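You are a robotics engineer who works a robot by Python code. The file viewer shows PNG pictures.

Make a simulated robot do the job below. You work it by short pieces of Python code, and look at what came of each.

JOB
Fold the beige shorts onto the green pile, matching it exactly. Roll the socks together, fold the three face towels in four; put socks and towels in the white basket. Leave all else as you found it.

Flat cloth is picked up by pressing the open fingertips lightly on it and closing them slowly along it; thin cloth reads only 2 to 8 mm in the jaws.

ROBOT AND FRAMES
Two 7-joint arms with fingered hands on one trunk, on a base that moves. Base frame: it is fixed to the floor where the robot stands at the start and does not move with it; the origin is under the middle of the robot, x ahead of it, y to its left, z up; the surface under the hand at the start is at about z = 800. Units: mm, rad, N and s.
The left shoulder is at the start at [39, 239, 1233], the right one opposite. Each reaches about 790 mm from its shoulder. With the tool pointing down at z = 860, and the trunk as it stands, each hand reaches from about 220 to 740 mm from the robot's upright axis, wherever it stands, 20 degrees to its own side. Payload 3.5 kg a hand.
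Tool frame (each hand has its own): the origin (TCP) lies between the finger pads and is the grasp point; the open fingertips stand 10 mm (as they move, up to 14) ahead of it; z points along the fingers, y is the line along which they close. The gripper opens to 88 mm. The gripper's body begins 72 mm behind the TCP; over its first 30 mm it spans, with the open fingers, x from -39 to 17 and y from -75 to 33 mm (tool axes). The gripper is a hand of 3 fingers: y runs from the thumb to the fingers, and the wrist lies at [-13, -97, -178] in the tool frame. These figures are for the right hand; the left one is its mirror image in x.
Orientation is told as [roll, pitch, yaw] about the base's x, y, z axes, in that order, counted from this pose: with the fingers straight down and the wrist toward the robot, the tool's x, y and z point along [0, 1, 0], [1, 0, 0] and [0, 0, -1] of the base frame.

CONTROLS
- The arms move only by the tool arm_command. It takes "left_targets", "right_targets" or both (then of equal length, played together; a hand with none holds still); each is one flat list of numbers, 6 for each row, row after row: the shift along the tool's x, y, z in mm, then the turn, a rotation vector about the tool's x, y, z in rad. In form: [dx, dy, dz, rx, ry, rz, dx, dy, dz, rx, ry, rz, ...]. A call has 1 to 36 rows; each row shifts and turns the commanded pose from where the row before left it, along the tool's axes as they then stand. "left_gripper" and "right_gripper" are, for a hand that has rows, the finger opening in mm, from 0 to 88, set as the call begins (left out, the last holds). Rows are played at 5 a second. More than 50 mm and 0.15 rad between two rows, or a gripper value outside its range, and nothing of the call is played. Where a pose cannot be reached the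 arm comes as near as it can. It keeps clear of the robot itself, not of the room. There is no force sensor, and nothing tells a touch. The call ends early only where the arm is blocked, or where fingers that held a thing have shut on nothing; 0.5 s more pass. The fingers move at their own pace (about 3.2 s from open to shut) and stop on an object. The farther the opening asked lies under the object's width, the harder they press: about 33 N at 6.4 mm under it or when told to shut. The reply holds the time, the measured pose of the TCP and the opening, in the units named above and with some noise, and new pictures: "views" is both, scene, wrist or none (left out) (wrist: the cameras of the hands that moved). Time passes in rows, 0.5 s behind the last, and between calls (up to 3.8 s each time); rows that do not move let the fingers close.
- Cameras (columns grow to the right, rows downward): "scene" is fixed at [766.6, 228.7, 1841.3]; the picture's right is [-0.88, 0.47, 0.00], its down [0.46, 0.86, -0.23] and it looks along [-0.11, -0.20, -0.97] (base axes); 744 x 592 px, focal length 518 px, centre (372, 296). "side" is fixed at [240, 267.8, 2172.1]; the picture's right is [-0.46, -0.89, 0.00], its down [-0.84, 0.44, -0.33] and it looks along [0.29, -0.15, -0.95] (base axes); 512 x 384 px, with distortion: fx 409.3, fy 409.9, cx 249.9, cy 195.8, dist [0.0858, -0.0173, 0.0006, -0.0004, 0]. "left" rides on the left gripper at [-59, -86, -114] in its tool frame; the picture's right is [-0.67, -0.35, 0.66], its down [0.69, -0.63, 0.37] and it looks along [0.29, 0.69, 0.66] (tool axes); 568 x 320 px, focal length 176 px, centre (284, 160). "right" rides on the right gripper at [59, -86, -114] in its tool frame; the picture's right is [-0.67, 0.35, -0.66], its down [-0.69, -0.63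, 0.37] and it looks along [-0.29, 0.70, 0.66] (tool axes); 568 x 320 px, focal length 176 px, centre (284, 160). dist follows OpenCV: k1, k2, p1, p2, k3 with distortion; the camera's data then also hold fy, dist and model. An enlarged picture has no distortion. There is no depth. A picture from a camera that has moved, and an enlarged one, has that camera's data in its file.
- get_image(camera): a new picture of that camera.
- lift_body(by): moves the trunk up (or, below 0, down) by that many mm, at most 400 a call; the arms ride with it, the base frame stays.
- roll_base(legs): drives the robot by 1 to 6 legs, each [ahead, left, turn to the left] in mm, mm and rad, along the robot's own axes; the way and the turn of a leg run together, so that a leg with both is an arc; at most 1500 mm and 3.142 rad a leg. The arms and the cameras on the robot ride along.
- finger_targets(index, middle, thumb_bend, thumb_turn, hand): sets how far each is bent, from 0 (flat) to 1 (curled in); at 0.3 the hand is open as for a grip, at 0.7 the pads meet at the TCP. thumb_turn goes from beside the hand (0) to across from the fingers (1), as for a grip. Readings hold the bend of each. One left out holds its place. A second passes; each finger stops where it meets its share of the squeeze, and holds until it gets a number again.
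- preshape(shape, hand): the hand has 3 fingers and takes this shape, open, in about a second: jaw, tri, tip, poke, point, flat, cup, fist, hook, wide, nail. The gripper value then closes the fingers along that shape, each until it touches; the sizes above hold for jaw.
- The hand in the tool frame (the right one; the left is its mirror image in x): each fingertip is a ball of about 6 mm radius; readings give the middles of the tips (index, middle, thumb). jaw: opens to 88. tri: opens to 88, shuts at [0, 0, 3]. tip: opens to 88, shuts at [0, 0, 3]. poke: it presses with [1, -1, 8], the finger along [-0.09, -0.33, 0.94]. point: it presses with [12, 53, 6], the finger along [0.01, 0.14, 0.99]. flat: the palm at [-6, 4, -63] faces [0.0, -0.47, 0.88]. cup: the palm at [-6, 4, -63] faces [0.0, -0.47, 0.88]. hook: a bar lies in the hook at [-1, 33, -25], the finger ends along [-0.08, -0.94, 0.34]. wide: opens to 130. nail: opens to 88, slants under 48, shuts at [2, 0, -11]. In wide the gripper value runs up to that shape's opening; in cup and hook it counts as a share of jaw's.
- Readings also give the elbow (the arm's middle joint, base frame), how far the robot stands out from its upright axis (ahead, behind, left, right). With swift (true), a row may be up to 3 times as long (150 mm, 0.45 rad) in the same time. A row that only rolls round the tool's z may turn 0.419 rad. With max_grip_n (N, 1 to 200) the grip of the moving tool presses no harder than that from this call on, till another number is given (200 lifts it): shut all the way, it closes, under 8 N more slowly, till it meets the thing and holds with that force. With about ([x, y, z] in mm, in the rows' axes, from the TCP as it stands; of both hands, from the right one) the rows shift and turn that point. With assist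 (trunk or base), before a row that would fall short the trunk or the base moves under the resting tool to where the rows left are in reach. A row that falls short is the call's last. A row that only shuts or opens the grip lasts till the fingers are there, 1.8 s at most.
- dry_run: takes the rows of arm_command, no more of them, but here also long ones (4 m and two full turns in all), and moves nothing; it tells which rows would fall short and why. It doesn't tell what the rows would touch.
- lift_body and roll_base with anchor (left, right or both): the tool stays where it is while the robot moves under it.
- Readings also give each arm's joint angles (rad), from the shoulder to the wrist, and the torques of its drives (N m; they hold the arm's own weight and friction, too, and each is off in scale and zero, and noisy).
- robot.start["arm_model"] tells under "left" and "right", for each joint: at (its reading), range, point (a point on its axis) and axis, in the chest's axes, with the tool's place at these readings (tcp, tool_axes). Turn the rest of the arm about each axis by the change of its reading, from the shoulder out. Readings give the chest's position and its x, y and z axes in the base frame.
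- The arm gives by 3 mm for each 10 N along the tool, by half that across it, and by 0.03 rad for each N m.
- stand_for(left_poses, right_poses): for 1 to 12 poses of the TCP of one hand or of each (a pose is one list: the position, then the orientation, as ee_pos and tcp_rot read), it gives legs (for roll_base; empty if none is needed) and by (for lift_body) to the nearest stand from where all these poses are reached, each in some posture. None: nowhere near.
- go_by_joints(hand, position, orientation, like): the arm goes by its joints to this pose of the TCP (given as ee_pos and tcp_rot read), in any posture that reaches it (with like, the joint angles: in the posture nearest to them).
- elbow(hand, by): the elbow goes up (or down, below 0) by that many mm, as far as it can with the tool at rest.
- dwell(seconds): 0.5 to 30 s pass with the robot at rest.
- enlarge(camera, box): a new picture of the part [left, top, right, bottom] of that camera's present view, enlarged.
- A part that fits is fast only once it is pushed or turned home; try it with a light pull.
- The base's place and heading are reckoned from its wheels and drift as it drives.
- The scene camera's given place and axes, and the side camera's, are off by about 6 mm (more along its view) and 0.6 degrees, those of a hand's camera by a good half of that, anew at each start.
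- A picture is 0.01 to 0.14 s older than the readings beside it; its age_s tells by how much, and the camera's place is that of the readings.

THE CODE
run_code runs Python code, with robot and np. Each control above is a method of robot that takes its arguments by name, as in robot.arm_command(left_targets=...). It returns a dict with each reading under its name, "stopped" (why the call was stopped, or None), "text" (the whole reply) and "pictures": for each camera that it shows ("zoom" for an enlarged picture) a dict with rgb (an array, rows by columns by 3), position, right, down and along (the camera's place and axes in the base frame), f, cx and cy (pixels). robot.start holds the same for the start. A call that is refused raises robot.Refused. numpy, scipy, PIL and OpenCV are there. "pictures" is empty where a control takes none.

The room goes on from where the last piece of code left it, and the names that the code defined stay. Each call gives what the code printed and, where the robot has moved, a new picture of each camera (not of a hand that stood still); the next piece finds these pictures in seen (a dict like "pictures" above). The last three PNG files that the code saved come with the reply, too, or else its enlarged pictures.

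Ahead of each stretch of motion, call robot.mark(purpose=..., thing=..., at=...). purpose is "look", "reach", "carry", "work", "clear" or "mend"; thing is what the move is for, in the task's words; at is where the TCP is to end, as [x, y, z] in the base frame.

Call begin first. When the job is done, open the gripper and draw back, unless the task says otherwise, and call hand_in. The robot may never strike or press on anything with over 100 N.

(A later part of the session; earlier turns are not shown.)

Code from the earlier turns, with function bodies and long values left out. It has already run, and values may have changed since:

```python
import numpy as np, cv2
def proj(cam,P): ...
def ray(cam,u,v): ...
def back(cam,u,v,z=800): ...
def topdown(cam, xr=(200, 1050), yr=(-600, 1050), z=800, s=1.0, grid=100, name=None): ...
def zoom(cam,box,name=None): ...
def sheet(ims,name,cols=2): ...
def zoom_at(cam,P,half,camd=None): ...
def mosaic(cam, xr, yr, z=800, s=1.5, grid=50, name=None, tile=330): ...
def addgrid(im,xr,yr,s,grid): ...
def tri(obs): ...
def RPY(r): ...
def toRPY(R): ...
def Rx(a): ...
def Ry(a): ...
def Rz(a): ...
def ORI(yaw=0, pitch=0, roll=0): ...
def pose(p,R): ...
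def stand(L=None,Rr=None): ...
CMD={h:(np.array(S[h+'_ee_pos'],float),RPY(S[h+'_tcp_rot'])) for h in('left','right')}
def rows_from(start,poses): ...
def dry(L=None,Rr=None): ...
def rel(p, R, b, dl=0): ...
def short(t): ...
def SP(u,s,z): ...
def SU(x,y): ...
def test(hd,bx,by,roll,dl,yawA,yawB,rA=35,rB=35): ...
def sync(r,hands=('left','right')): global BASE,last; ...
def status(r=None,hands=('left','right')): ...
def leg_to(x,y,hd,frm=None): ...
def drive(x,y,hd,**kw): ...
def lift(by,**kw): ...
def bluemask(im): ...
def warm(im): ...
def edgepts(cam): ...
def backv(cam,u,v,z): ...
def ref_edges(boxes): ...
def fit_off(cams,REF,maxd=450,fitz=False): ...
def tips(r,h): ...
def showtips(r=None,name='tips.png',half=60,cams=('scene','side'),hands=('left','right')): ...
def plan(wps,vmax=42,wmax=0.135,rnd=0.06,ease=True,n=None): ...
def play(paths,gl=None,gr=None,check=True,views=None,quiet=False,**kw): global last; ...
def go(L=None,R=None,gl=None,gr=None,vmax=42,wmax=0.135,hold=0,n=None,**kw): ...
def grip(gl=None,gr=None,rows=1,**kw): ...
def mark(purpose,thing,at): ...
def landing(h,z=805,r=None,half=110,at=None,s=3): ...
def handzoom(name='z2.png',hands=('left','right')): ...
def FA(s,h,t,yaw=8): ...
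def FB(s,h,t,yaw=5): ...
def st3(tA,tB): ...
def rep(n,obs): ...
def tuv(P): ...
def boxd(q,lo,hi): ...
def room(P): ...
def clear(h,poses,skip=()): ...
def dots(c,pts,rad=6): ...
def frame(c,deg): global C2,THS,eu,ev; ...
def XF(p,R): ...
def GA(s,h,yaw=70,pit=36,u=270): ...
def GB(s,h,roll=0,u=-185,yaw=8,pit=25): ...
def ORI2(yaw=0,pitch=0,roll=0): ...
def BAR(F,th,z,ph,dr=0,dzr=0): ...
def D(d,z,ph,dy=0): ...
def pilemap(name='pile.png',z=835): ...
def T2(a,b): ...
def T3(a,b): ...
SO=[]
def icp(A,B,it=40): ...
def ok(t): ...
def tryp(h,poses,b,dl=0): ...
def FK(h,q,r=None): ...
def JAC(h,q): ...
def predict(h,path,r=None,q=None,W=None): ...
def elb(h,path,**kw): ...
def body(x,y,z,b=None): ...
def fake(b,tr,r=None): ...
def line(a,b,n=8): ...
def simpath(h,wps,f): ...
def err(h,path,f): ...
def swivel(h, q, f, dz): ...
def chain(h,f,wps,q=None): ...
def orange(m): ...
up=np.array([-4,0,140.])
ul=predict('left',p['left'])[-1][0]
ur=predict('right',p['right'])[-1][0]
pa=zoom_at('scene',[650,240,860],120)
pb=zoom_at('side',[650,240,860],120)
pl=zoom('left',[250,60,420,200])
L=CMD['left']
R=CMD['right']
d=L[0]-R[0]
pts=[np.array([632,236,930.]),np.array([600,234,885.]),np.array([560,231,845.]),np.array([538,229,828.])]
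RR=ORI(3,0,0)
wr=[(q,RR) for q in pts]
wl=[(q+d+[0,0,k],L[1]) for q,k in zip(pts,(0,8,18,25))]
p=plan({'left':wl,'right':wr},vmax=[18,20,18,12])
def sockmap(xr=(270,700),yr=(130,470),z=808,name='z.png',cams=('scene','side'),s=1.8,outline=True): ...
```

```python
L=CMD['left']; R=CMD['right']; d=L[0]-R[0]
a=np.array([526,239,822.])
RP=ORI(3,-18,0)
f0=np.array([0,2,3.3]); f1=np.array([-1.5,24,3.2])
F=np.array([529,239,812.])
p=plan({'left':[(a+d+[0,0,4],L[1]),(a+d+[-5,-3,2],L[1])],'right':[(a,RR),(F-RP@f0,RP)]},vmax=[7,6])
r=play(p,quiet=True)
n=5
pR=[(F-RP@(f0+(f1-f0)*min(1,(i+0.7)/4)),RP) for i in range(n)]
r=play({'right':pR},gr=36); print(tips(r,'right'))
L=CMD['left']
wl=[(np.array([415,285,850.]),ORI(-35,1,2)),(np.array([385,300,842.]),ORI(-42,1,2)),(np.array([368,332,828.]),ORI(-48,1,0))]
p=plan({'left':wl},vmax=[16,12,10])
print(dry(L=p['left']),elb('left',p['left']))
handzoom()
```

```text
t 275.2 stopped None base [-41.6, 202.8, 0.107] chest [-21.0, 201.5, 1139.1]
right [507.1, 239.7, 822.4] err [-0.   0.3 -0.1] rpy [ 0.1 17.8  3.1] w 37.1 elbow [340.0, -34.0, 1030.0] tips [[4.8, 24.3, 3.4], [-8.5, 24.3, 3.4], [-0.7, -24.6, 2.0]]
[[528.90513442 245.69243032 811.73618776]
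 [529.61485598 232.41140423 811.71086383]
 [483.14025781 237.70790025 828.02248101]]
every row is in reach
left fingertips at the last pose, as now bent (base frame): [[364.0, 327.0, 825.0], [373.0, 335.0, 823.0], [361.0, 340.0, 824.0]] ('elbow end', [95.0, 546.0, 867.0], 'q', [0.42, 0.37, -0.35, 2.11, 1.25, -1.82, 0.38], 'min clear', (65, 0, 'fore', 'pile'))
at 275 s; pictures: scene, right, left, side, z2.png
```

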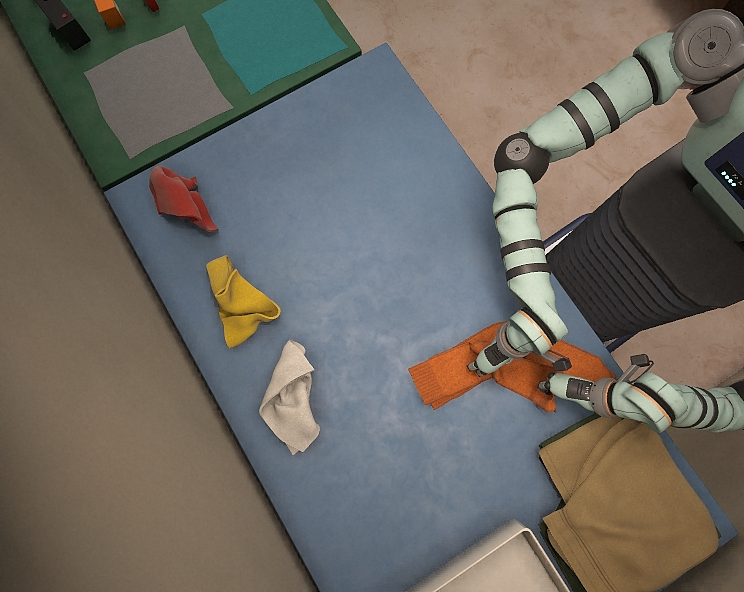

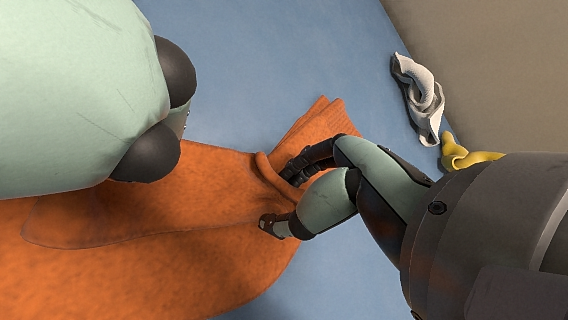

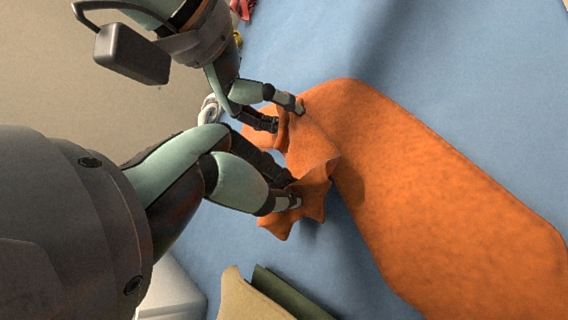

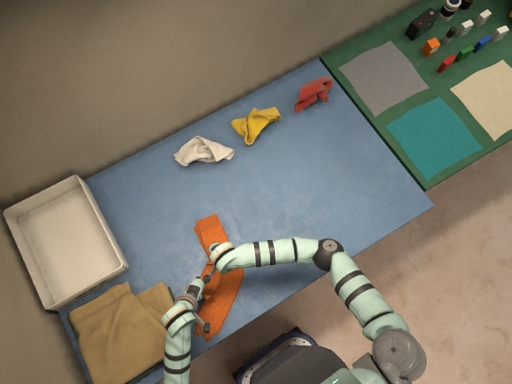

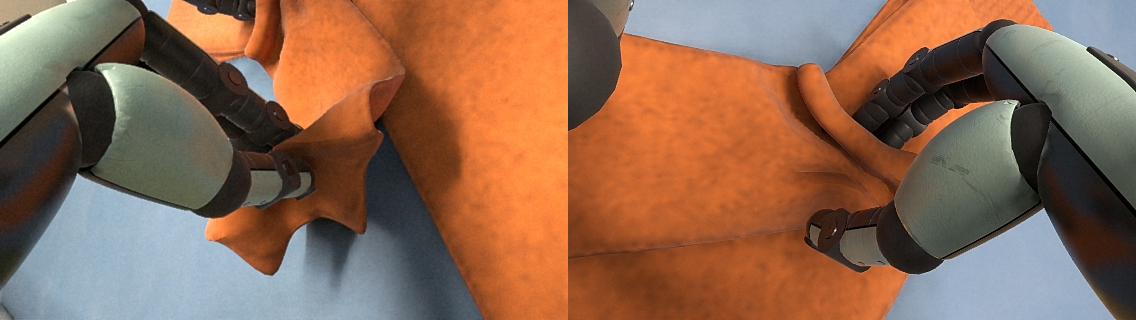

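```python
R=CMD['right']
P=p['left']; pR=[(R[0]+[0,0,-3.0],R[1])]*len(P)
mark('work','socks',P[-1][0])
r=play({'left':P,'right':pR}); print(tips(r,'right'))
sockmap()
```

```text
t 278.3 stopped None base [-41.6, 202.8, 0.107] chest [-21.7, 201.5, 1139.6]
left [367.4, 332.4, 828.4] err [-0.6  0.4  0.4] rpy [  0.1  -1.2 -47.9] w 0.0 elbow [92.0, 546.0, 867.0] tips [[-6.4, 0.8, 3.3], [6.0, 0.4, 5.5], [0.0, -10.9, 3.2]]
right [506.9, 239.8, 820.1] err [-0.2  0.4  0.6] rpy [ 0.1 17.8  3.1] w 35.7 elbow [339.0, -34.0, 1029.0] tips [[4.9, 24.2, 3.8], [-7.7, 24.7, 4.1], [-0.7, -24.6, 2.0]]
[[528.4824653  245.88134143 809.08616879]
 [529.53845162 233.32065315 808.62356445]
 [482.94025781 237.80790025 825.72248101]]
at 278 s; pictures: scene, left, side, z.png
```

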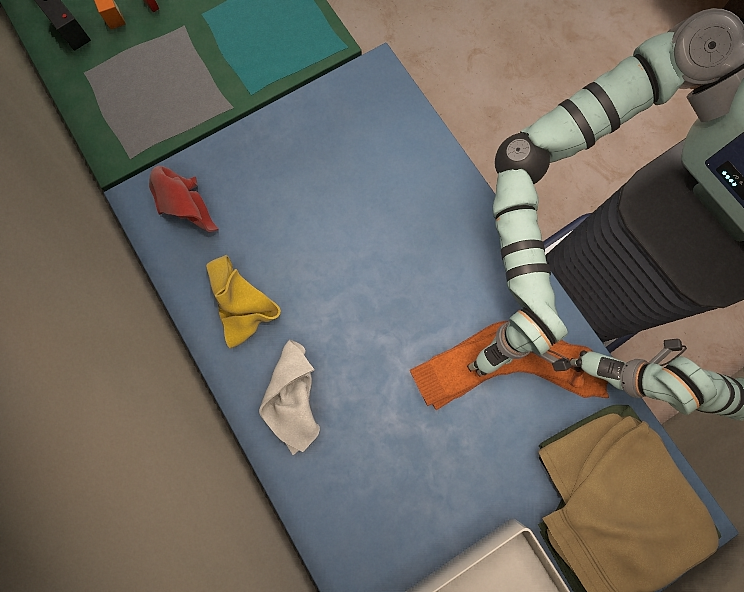

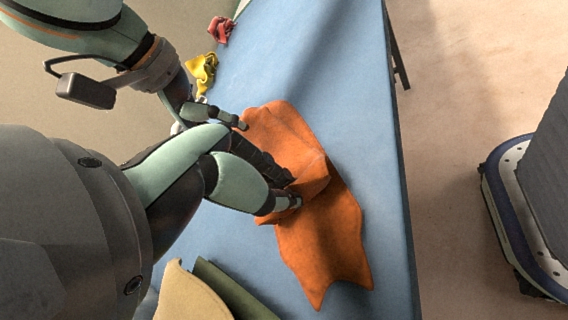

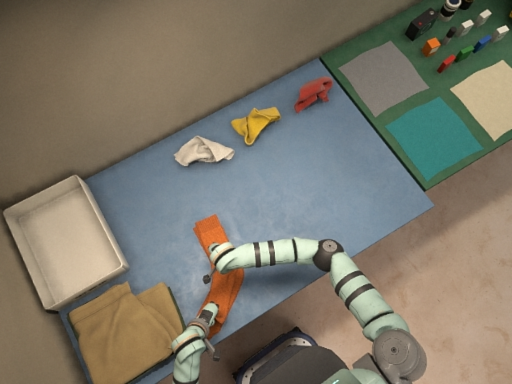

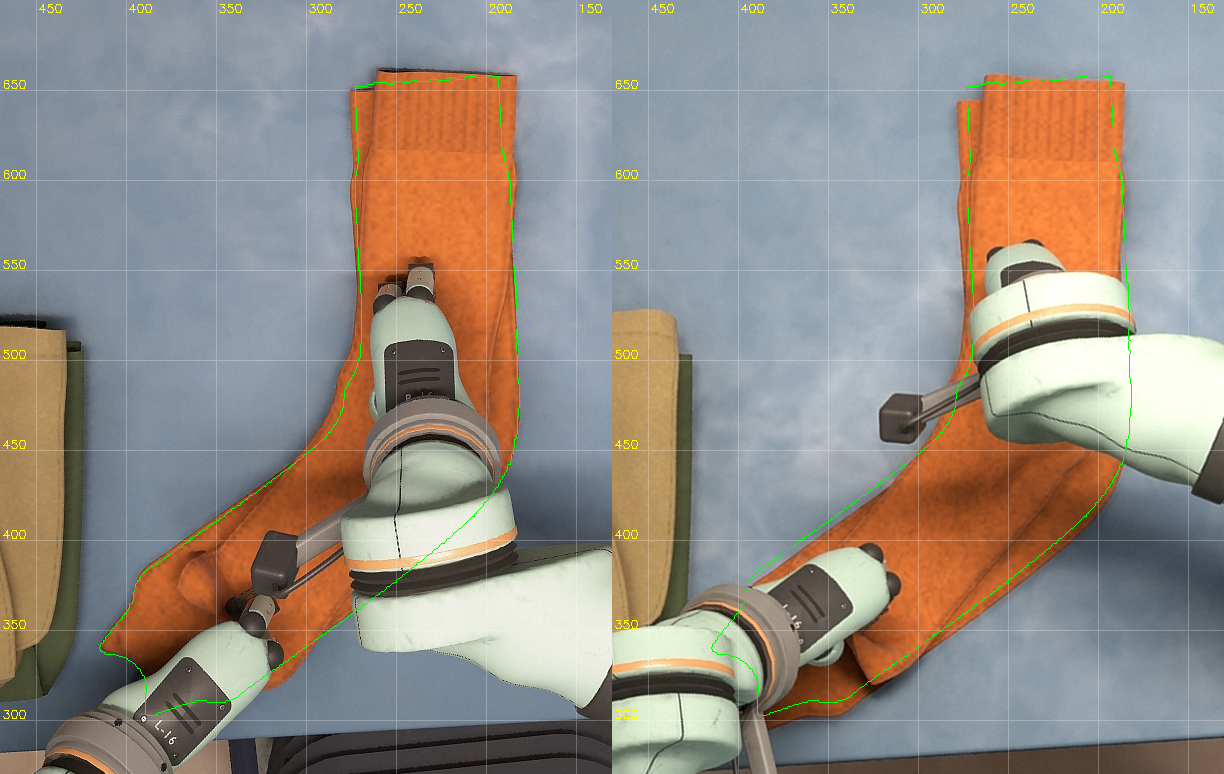

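```python
a=zoom('left',[220,130,400,290])['rgb']; b=zoom('right',[60,130,300,300])['rgb']
sheet([cv2.resize(a,None,fx=1.4,fy=1.4),cv2.resize(b,None,fx=1.4,fy=1.4)],'z.png')
```

```text
at 278 s; pictures: z.png
```

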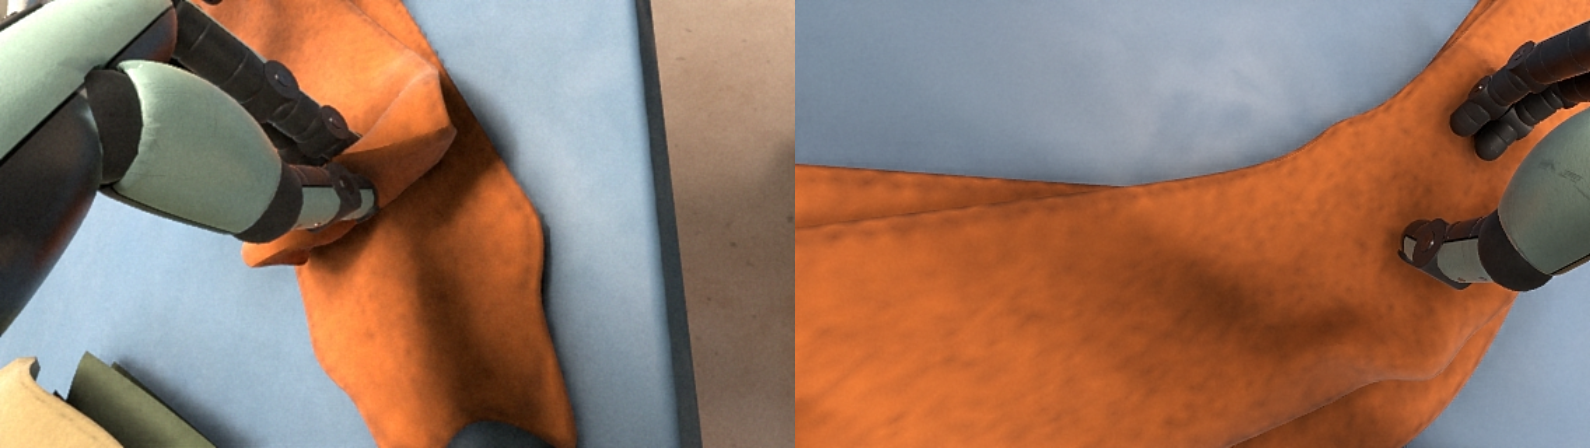

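```python
L=CMD['left']
wl=[(np.array([360,343,850.]),ORI(-50,-20,0)),(np.array([352,355,842.]),ORI(-51,-32,0)),(np.array([357,349,820.]),ORI(-51,-25,0))]
p=plan({'left':wl},vmax=[14,8,8]); print(elb('left',p['left']),clear('left',p['left']))
r=play(p)
a=zoom('left',[220,130,400,290])['rgb']; b=zoom_at('scene',[345,360,810],80)['rgb']
sheet([cv2.resize(a,None,fx=1.4,fy=1.4),b],'z.png')
```

```text
('elbow end', [172.0, 555.0, 912.0], 'q', [0.7, 0.45, -0.57, 1.93, 1.61, -2.31, 0.82], 'min clear', (74, 9, 'fore', 'pile')) (49, 9, 'knuckle', 'table')
t 280.5 stopped None base [-41.6, 202.8, 0.107] chest [-21.3, 201.5, 1138.9]
left [356.8, 348.9, 820.6] err [-0.2 -0.1  0.6] rpy [  0.1  25.1 -50.8] w 0.0 elbow [172.0, 557.0, 914.0] tips [[-6.4, 0.8, 3.3], [6.0, 0.4, 5.5], [0.0, -10.9, 3.2]]
at 281 s; pictures: scene, left, side, z.png
```

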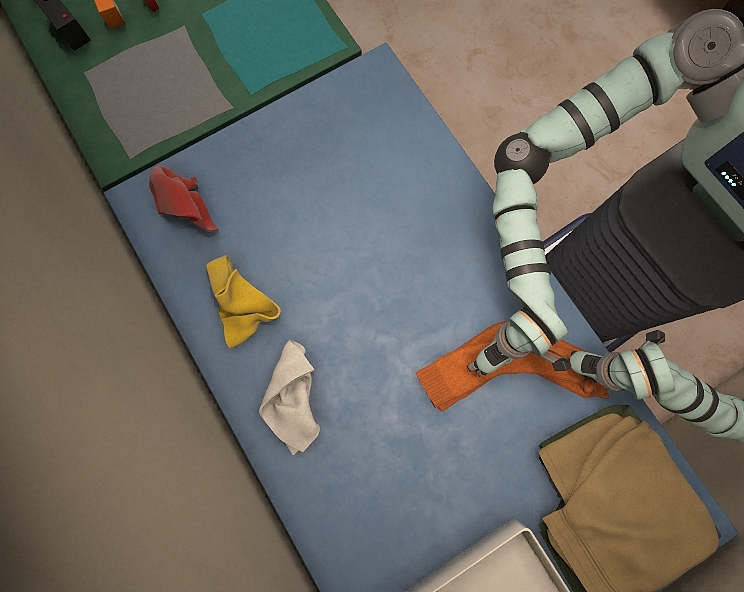

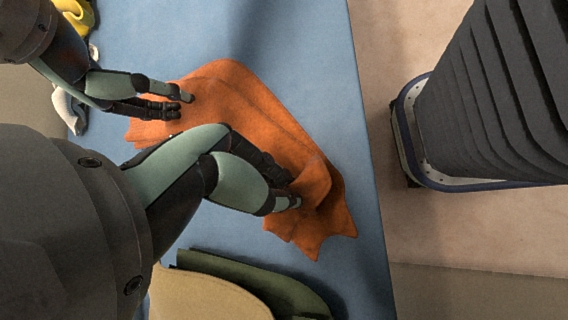

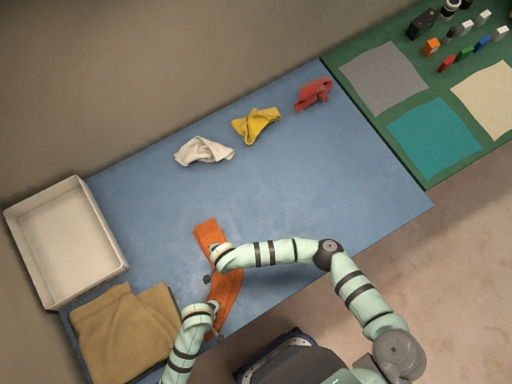

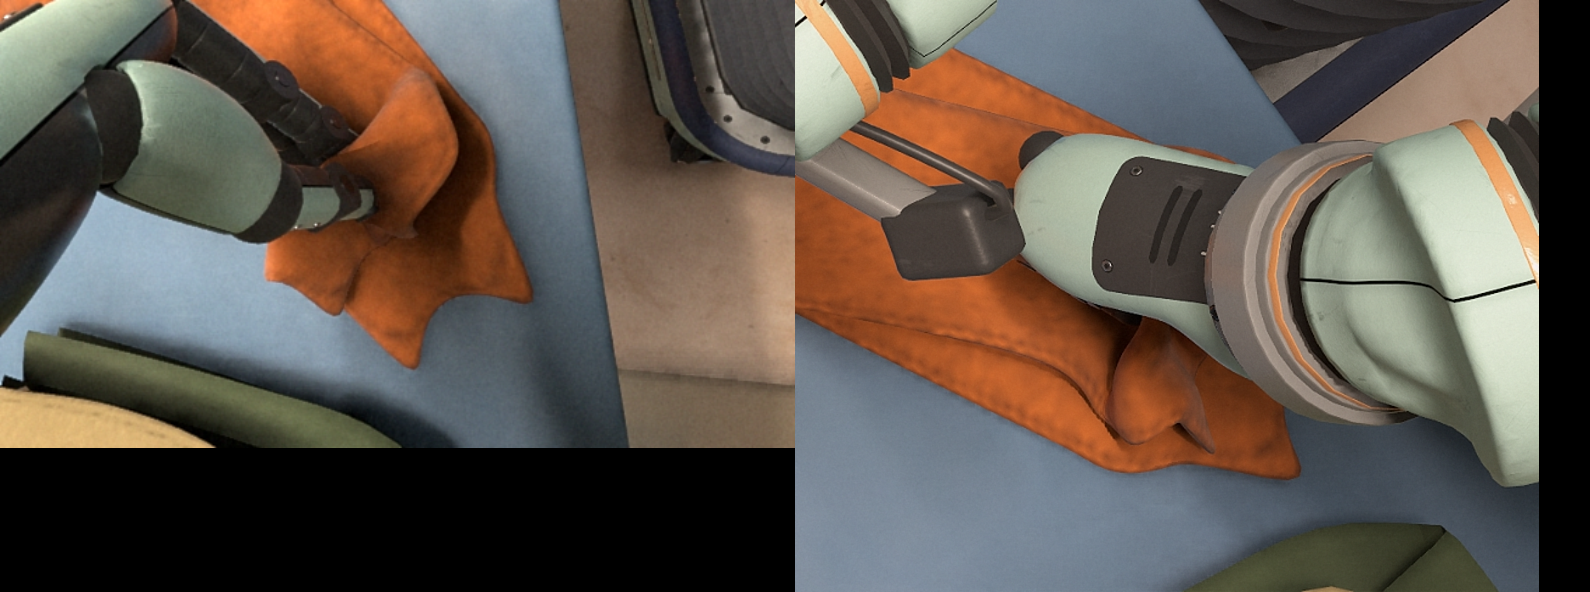

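```python
L=CMD['left']
u=Rz(-51)@np.array([1.,0,0])
F=np.array([359,346.5,812.])
RL=ORI(-51,3,0)
def fo(w): return np.array([0.8,6.5+w/2,3.3])   # finger centre (tool frame) at opening w
def to(w): return np.array([0,-7-w/2,2.8])
p=plan({'left':[(F-RL@np.array([0,1,4.]),RL)]},vmax=10)
r=play(p,quiet=True)
n=10; W=58
pL=[(F-RL@(np.array([0,1,4.])+(fo(W)-np.array([0,1,4.]))*min(1,(i+0.6)/9)),RL) for i in range(n)]
r=play({'left':pL},gl=W); print(tips(r,'left'))
a=zoom('left',[220,130,400,290])['rgb']; b=zoom_at('scene',[345,360,810],80)['rgb']
sheet([cv2.resize(a,None,fx=1.4,fy=1.4),b],'z.png')
```

```text
t 284.9 stopped None base [-41.6, 202.8, 0.107] chest [-21.7, 201.7, 1139.0]
left [335.8, 373.8, 814.1] err [-0.2  0.1  0.7] rpy [  0.   -3.2 -50.8] w 32.6 elbow [39.0, 565.0, 860.1] tips [[-5.0, 21.6, 2.8], [8.9, 22.5, 3.7], [0.5, -21.5, 1.8]]
[[345.64730711 353.80217244 812.51335713]
 [357.02180752 361.84774706 811.66514163]
 [322.6901091  390.67801723 811.09945085]]
at 285 s; pictures: scene, left, side, z.png
```

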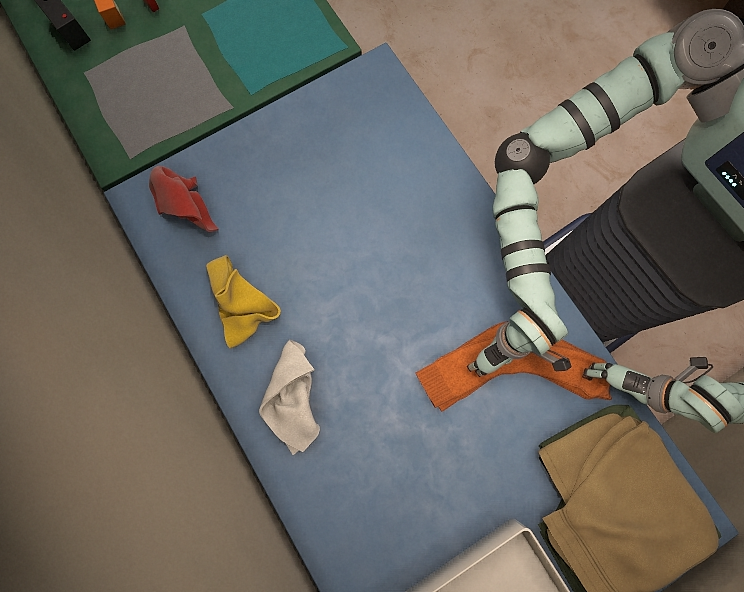

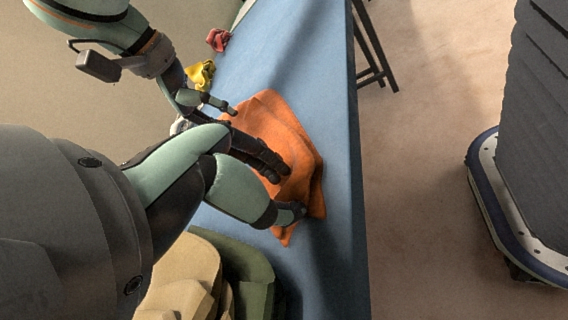

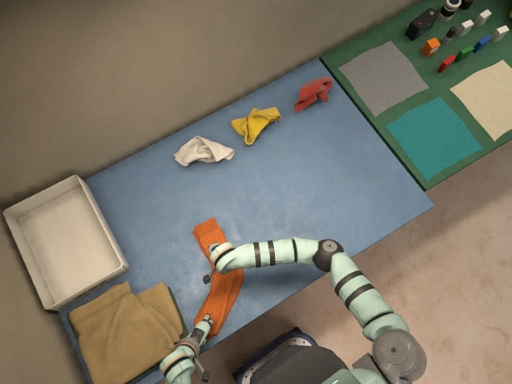

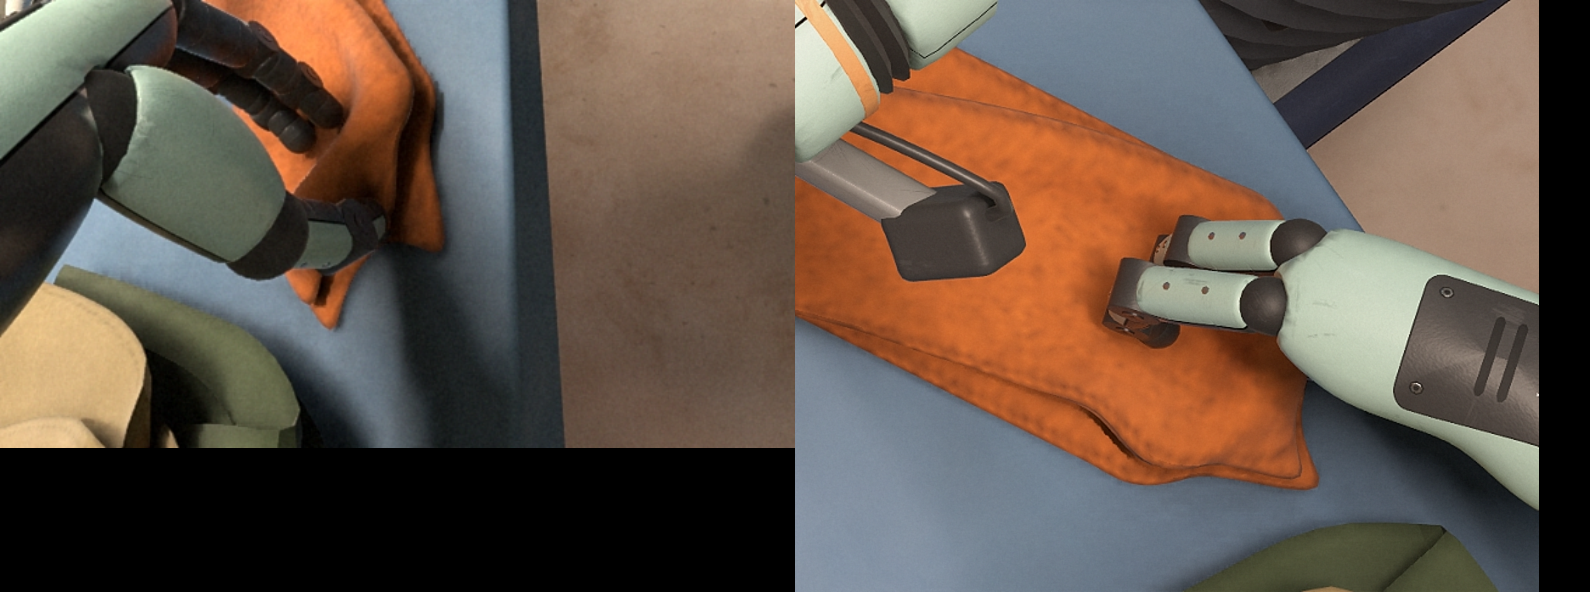

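```python
L=CMD['left']
RL=ORI(-51,3,0); W=64
c=np.array([338,371,810.5])
mark('reach','socks',c)
pL=[(L[0]+[0,0,5],RL),(L[0]+[1,-1,9],RL),(c+[0,0,12],RL),(c+[0,0,12],RL),(c+[0,0,11],RL),(c+[0,0,5],RL),(c,RL)]
r=play({'left':pL},gl=W); print(tips(r,'left'))
a=zoom('left',[220,130,400,290])['rgb']; b=zoom_at('scene',[345,360,810],80)['rgb']
sheet([cv2.resize(a,None,fx=1.4,fy=1.4),b],'z.png')
```

```text
t 286.8 stopped None base [-41.6, 202.8, 0.107] chest [-22.2, 201.6, 1139.1]
left [337.6, 370.6, 811.5] err [-0.4 -0.4  1. ] rpy [  0.   -3.2 -50.8] w 64.6 elbow [41.0, 563.0, 860.0] tips [[-5.0, 38.0, 3.0], [8.9, 36.9, 3.2], [-0.1, -39.1, 2.8]]
[[357.79868048 337.90047138 810.63159071]
 [367.88692941 347.52434688 810.37033642]
 [312.95915838 400.677367   806.5159335 ]]
at 287 s; pictures: scene, left, side, z.png
```

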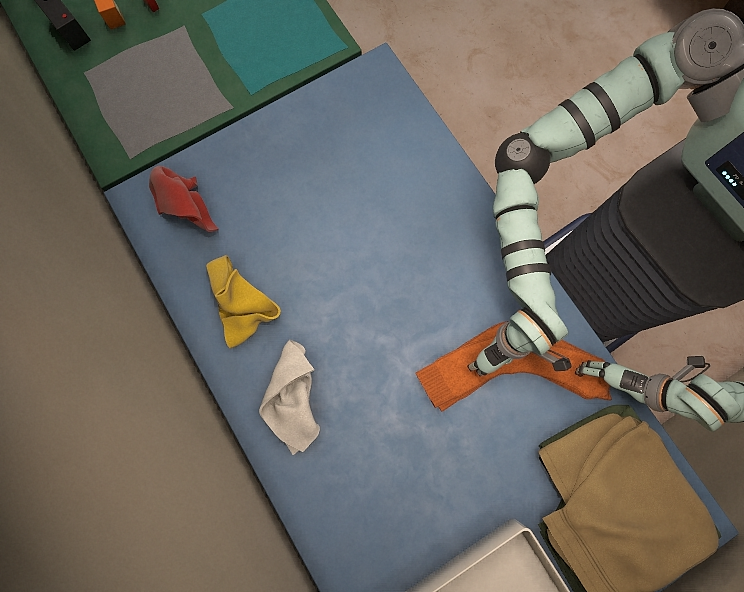

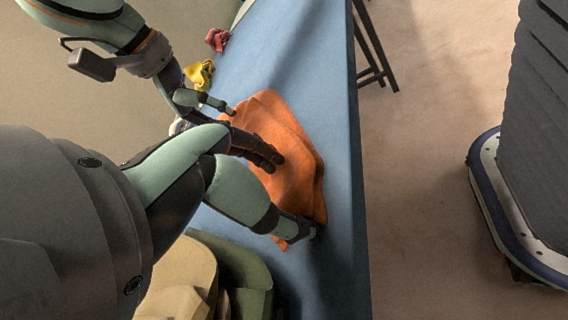

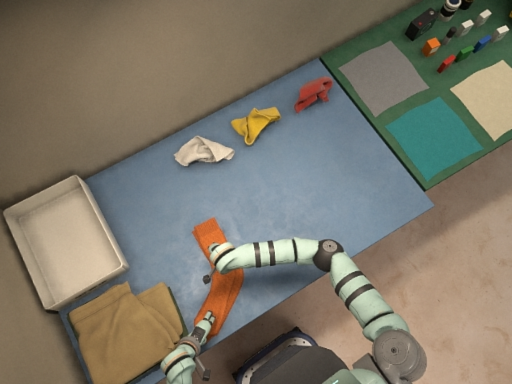

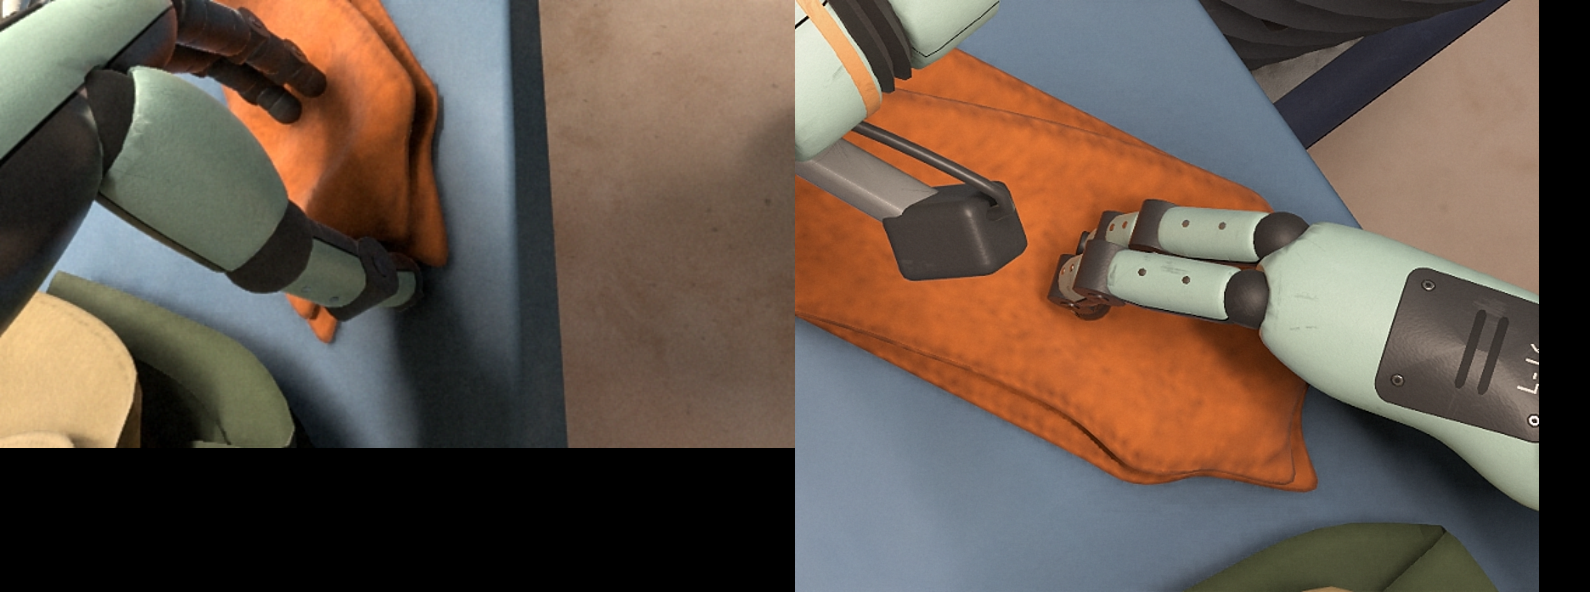

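```python
L=CMD['left']; n=13
mark('work','socks',L[0]+u*26)
pL=[(L[0]+u*26*min(1,(i+0.6)/11)+[0,0,-1.0],ORI(-51,2.2+5*min(1,(i+1)/11)**2,0)) for i in range(n)]
r=play({'left':pL},gl=0,max_grip_n=15); print(tips(r,'left'))
def look2(h,P,half=80):
    a=zoom(h,[220,110,400,290] if h=='left' else [168,110,348,290])['rgb']; b=zoom_at('scene',P,half)['rgb']
    sheet([cv2.resize(a,None,fx=1.4,fy=1.4),b],'z.png')
look2('left',[355,350,815])
```

```text
t 289.9 stopped None base [-41.6, 202.7, 0.107] chest [-22.6, 201.3, 1139.0]
left [353.8, 350.0, 812.6] err [-0.6 -0.8  3.1] rpy [  0.   -7.3 -50.9] w 0.0 elbow [46.0, 545.0, 854.0] tips [[-4.5, 3.5, 4.2], [9.1, 3.6, 4.0], [1.0, -12.0, 2.6]]
[[352.83744091 344.05159359 808.88113711]
 [363.43494723 352.57557649 809.09226602]
 [347.27558637 359.60705449 808.489461  ]]
at 290 s; pictures: scene, left, side, z.png
```

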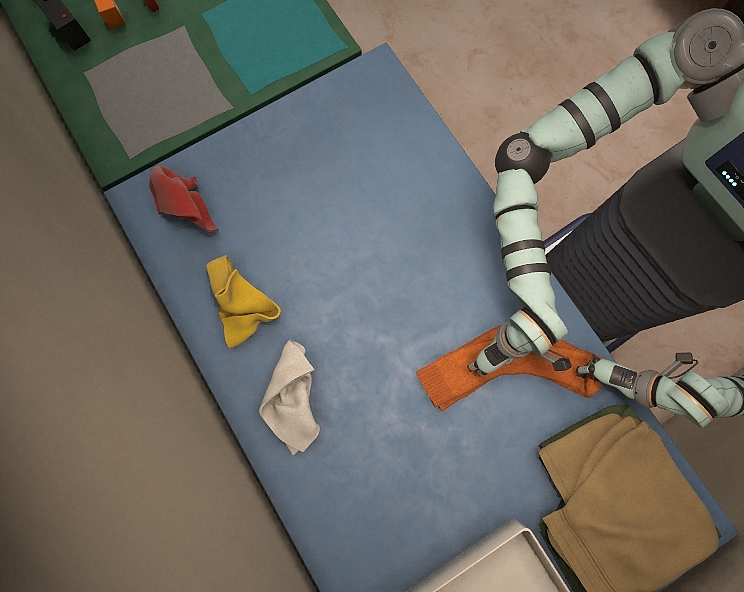

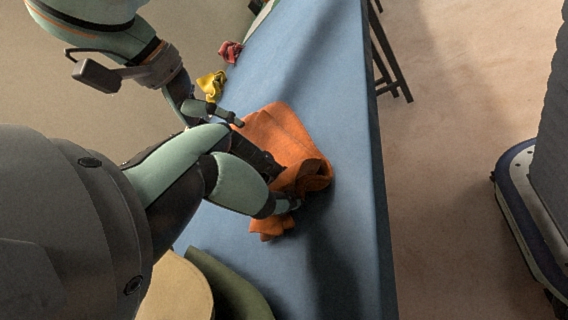

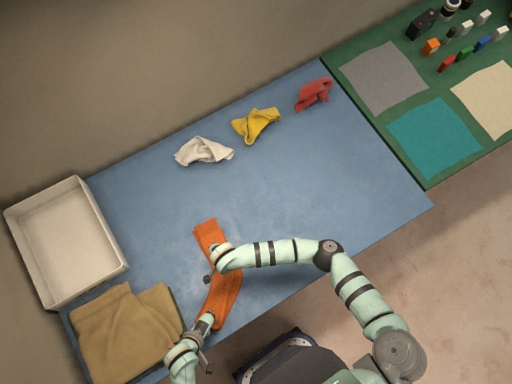

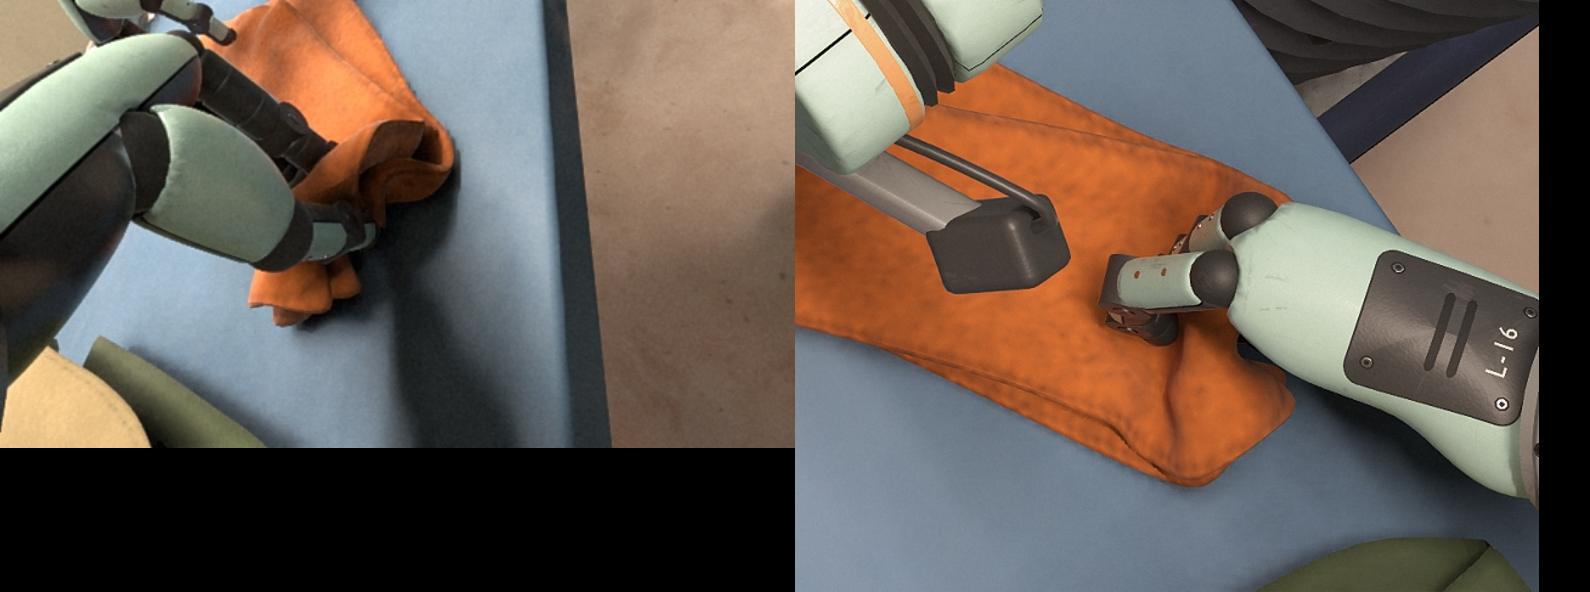

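```python
L=CMD['left']; R=CMD['right']
o=L[0].copy(); o[2]=0
def SL(s,z,pit,yaw=-51,o_=None): 
    return ((o if o_ is None else o_)+Rz(yaw)@np.array([s,0,0])+[0,0,z],ORI(yaw,pit,0))
wl=[SL(6,832,0),SL(30,846,-25),SL(58,840,-48),SL(70,829,-58)]
wr=[(R[0]+[0,-3,25],R[1]),(np.array([520,140,880.]),ORI(20,0,0)),(np.array([480,70,880.]),ORI(40,10,0)),(np.array([460,50,870.]),ORI(45,15,0))]
p=plan({'left':wl,'right':wr},vmax=[14,40,40,40])
print(len(p['left']),dry(L=p['left'],Rr=p['right']))
for h in p: print(h,clear(h,p[h]),elb(h,p[h]))
```

```text
12 every row is in reach
left fingertips at the last pose, as now bent (base frame): [[393.0, 294.0, 826.0], [406.0, 303.0, 825.0], [394.0, 304.0, 838.0]]
right fingertips at the last pose, as now bent (base frame): [[473.0, 71.0, 873.0], [483.0, 61.0, 873.0], [443.0, 34.0, 861.0]]
left (25, 11, 'knuckle', 'table') ('elbow end', [281.0, 443.0, 1011.0], 'q', [1.25, 0.2, -0.99, 1.12, 2.08, -2.59, 1.1], 'min clear', (67, 6, 'elbow', 'pile'))
right (56, 0, 'knuckle', 'table') ('elbow end', [201.0, -285.0, 1067.0], 'q', [0.68, 1.3, -0.81, 2.11, 1.04, -0.66, 0.63], 'min clear', (162, 11, 'w', 'table'))
at 290 s; pictures: scene, side
```

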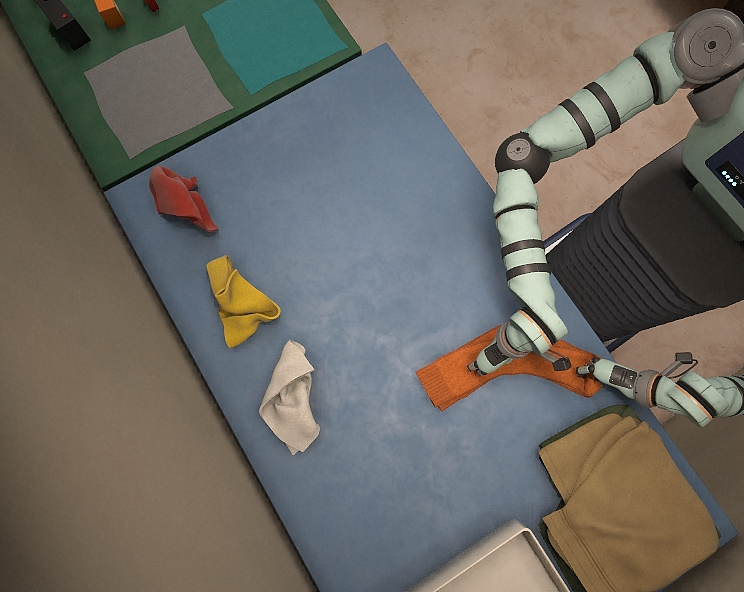

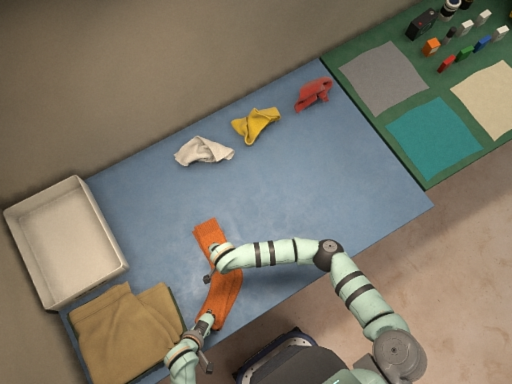

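```python
wr=[(R[0]+[0,-3,25],R[1]),(np.array([520,150,880.]),ORI(20,0,0)),(np.array([490,90,875.]),ORI(48,15,0)),(np.array([470,70,865.]),ORI(62,25,0))]
p=plan({'left':wl,'right':wr},vmax=[14,40,40,40])
for h in p: print(h,clear(h,p[h]),elb(h,p[h]))
mark('work','socks',wl[-1][0])
r=play(p)
def look3(P,half=70,cams=('left','right','scene','side'),name='z.png'):
    ims=[]
    for c in cams:
        try:
            cd=robot.get_image(camera=c)['pictures'][c]
            im=zoom_at(c,P,half,cd)['rgb']
            ims.append(cv2.resize(im,(int(im.shape[1]*440/im.shape[0]),440)))
        except Exception as e: print(c,e)
    sheet(ims,name)
look3([385,310,820])
```

```text
left (25, 13, 'knuckle', 'table') ('elbow end', [281.0, 443.0, 1011.0], 'q', [1.25, 0.2, -0.99, 1.12, 2.08, -2.59, 1.1], 'min clear', (67, 6, 'elbow', 'pile'))
right (57, 0, 'knuckle', 'table') ('elbow end', [215.0, -278.0, 1071.0], 'q', [0.77, 1.29, -0.97, 1.91, 1.96, -0.31, -0.61], 'min clear', (130, 13, 'w', 'table'))
t 294.3 stopped None base [-41.6, 202.8, 0.107] chest [-21.1, 199.6, 1139.4]
left [398.6, 295.4, 828.9] err [ 0.2 -1.  -0.1] rpy [  0.   58.  -50.9] w 0.0 elbow [287.0, 450.0, 1025.0] tips [[-6.4, 0.6, 2.9], [6.9, 2.0, 3.6], [-1.1, -13.3, 3.0]]
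right [470.0, 70.0, 864.9] err [ 0.   0.  -0.1] rpy [  0.  -24.9  61.8] w 35.7 elbow [214.0, -280.0, 1073.0] tips [[5.4, 22.6, 2.6], [-9.9, 24.6, 3.9], [-0.7, -24.6, 2.0]]
at 295 s; pictures: scene, right, left, side, z.png
```

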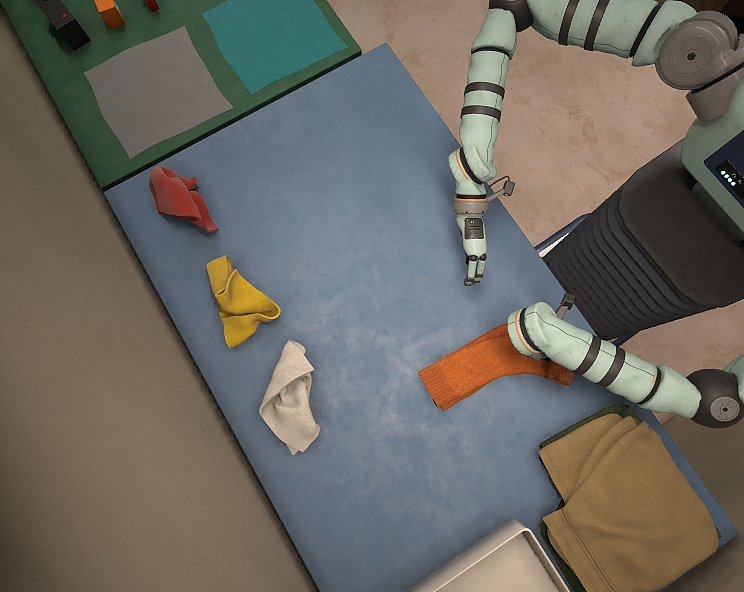

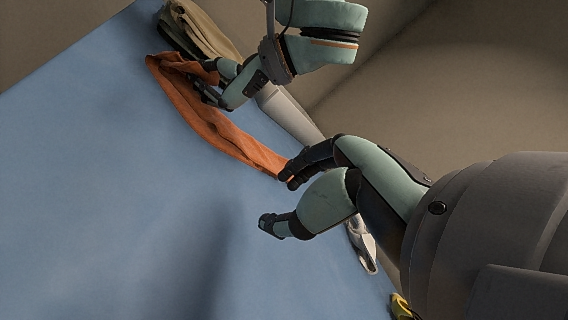

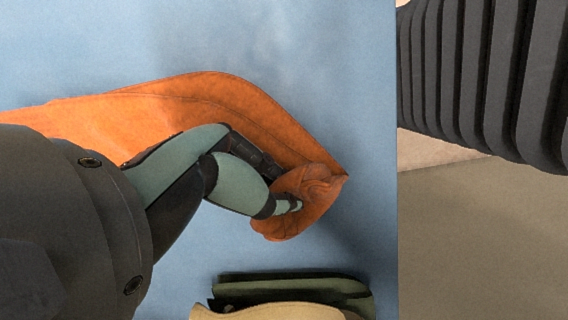

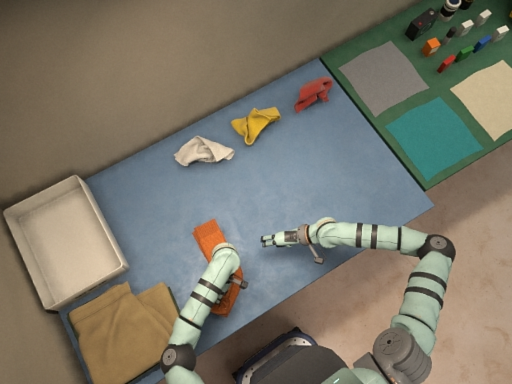

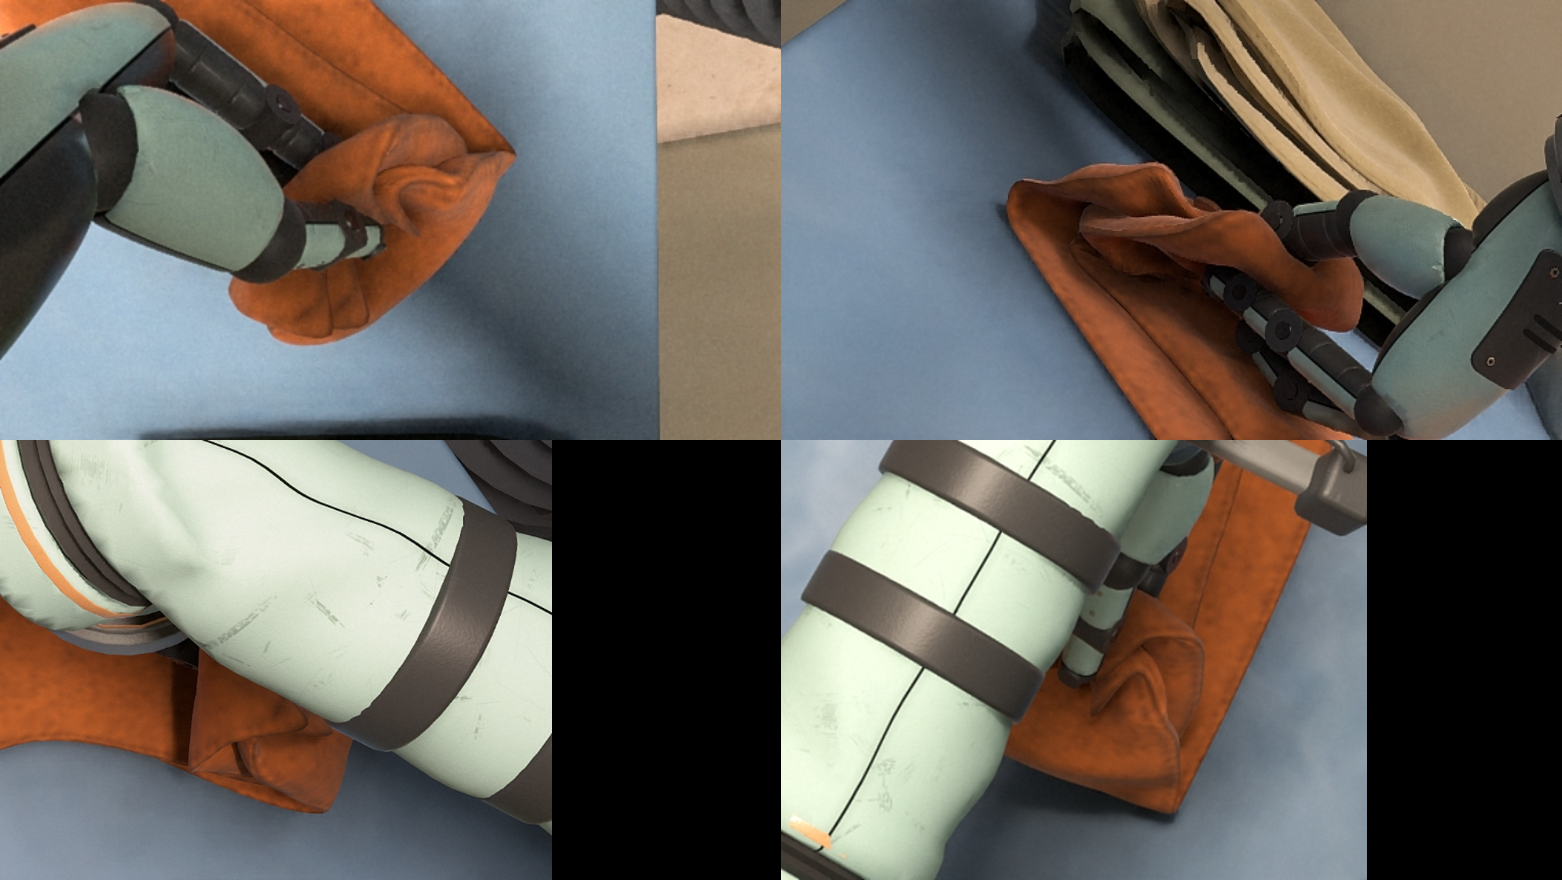

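```python
pL=[SL(71,831,-58),SL(73,834,-58),SL(77,836,-58),SL(88,837,-57),SL(104,840,-55)]
mark('clear','socks',pL[-1][0])
r=play({'left':pL},gl=30,quiet=True)
wl=[SL(122,862,-48),SL(90,895,-20),SL(45,885,20)]
p=plan({'left':wl},vmax=[22,35,35]); print(elb('left',p['left']),clear('left',p['left']))
mark('reach','socks',SL(45,825,0)[0])
r=play(p,gl=56)
look3([395,300,820])
```

```text
('elbow end', [90.0, 591.0, 888.0], 'q', [0.41, 0.54, -0.34, 2.19, 1.27, -1.35, 0.2], 'min clear', (78, 10, 'elbow', 'wallL')) (44, 0, 'knuckle', 'table')
t 299.8 stopped None base [-41.6, 202.8, 0.107] chest [-22.0, 200.5, 1139.1]
left [382.6, 315.6, 885.3] err [-0.1 -0.2  0.3] rpy [  0.  -19.9 -50.7] w 53.0 elbow [89.0, 592.0, 887.0] tips [[-4.9, 34.2, 2.9], [9.2, 34.0, 3.1], [-0.1, -34.8, 2.0]]
at 300 s; pictures: scene, left, side, z.png
```

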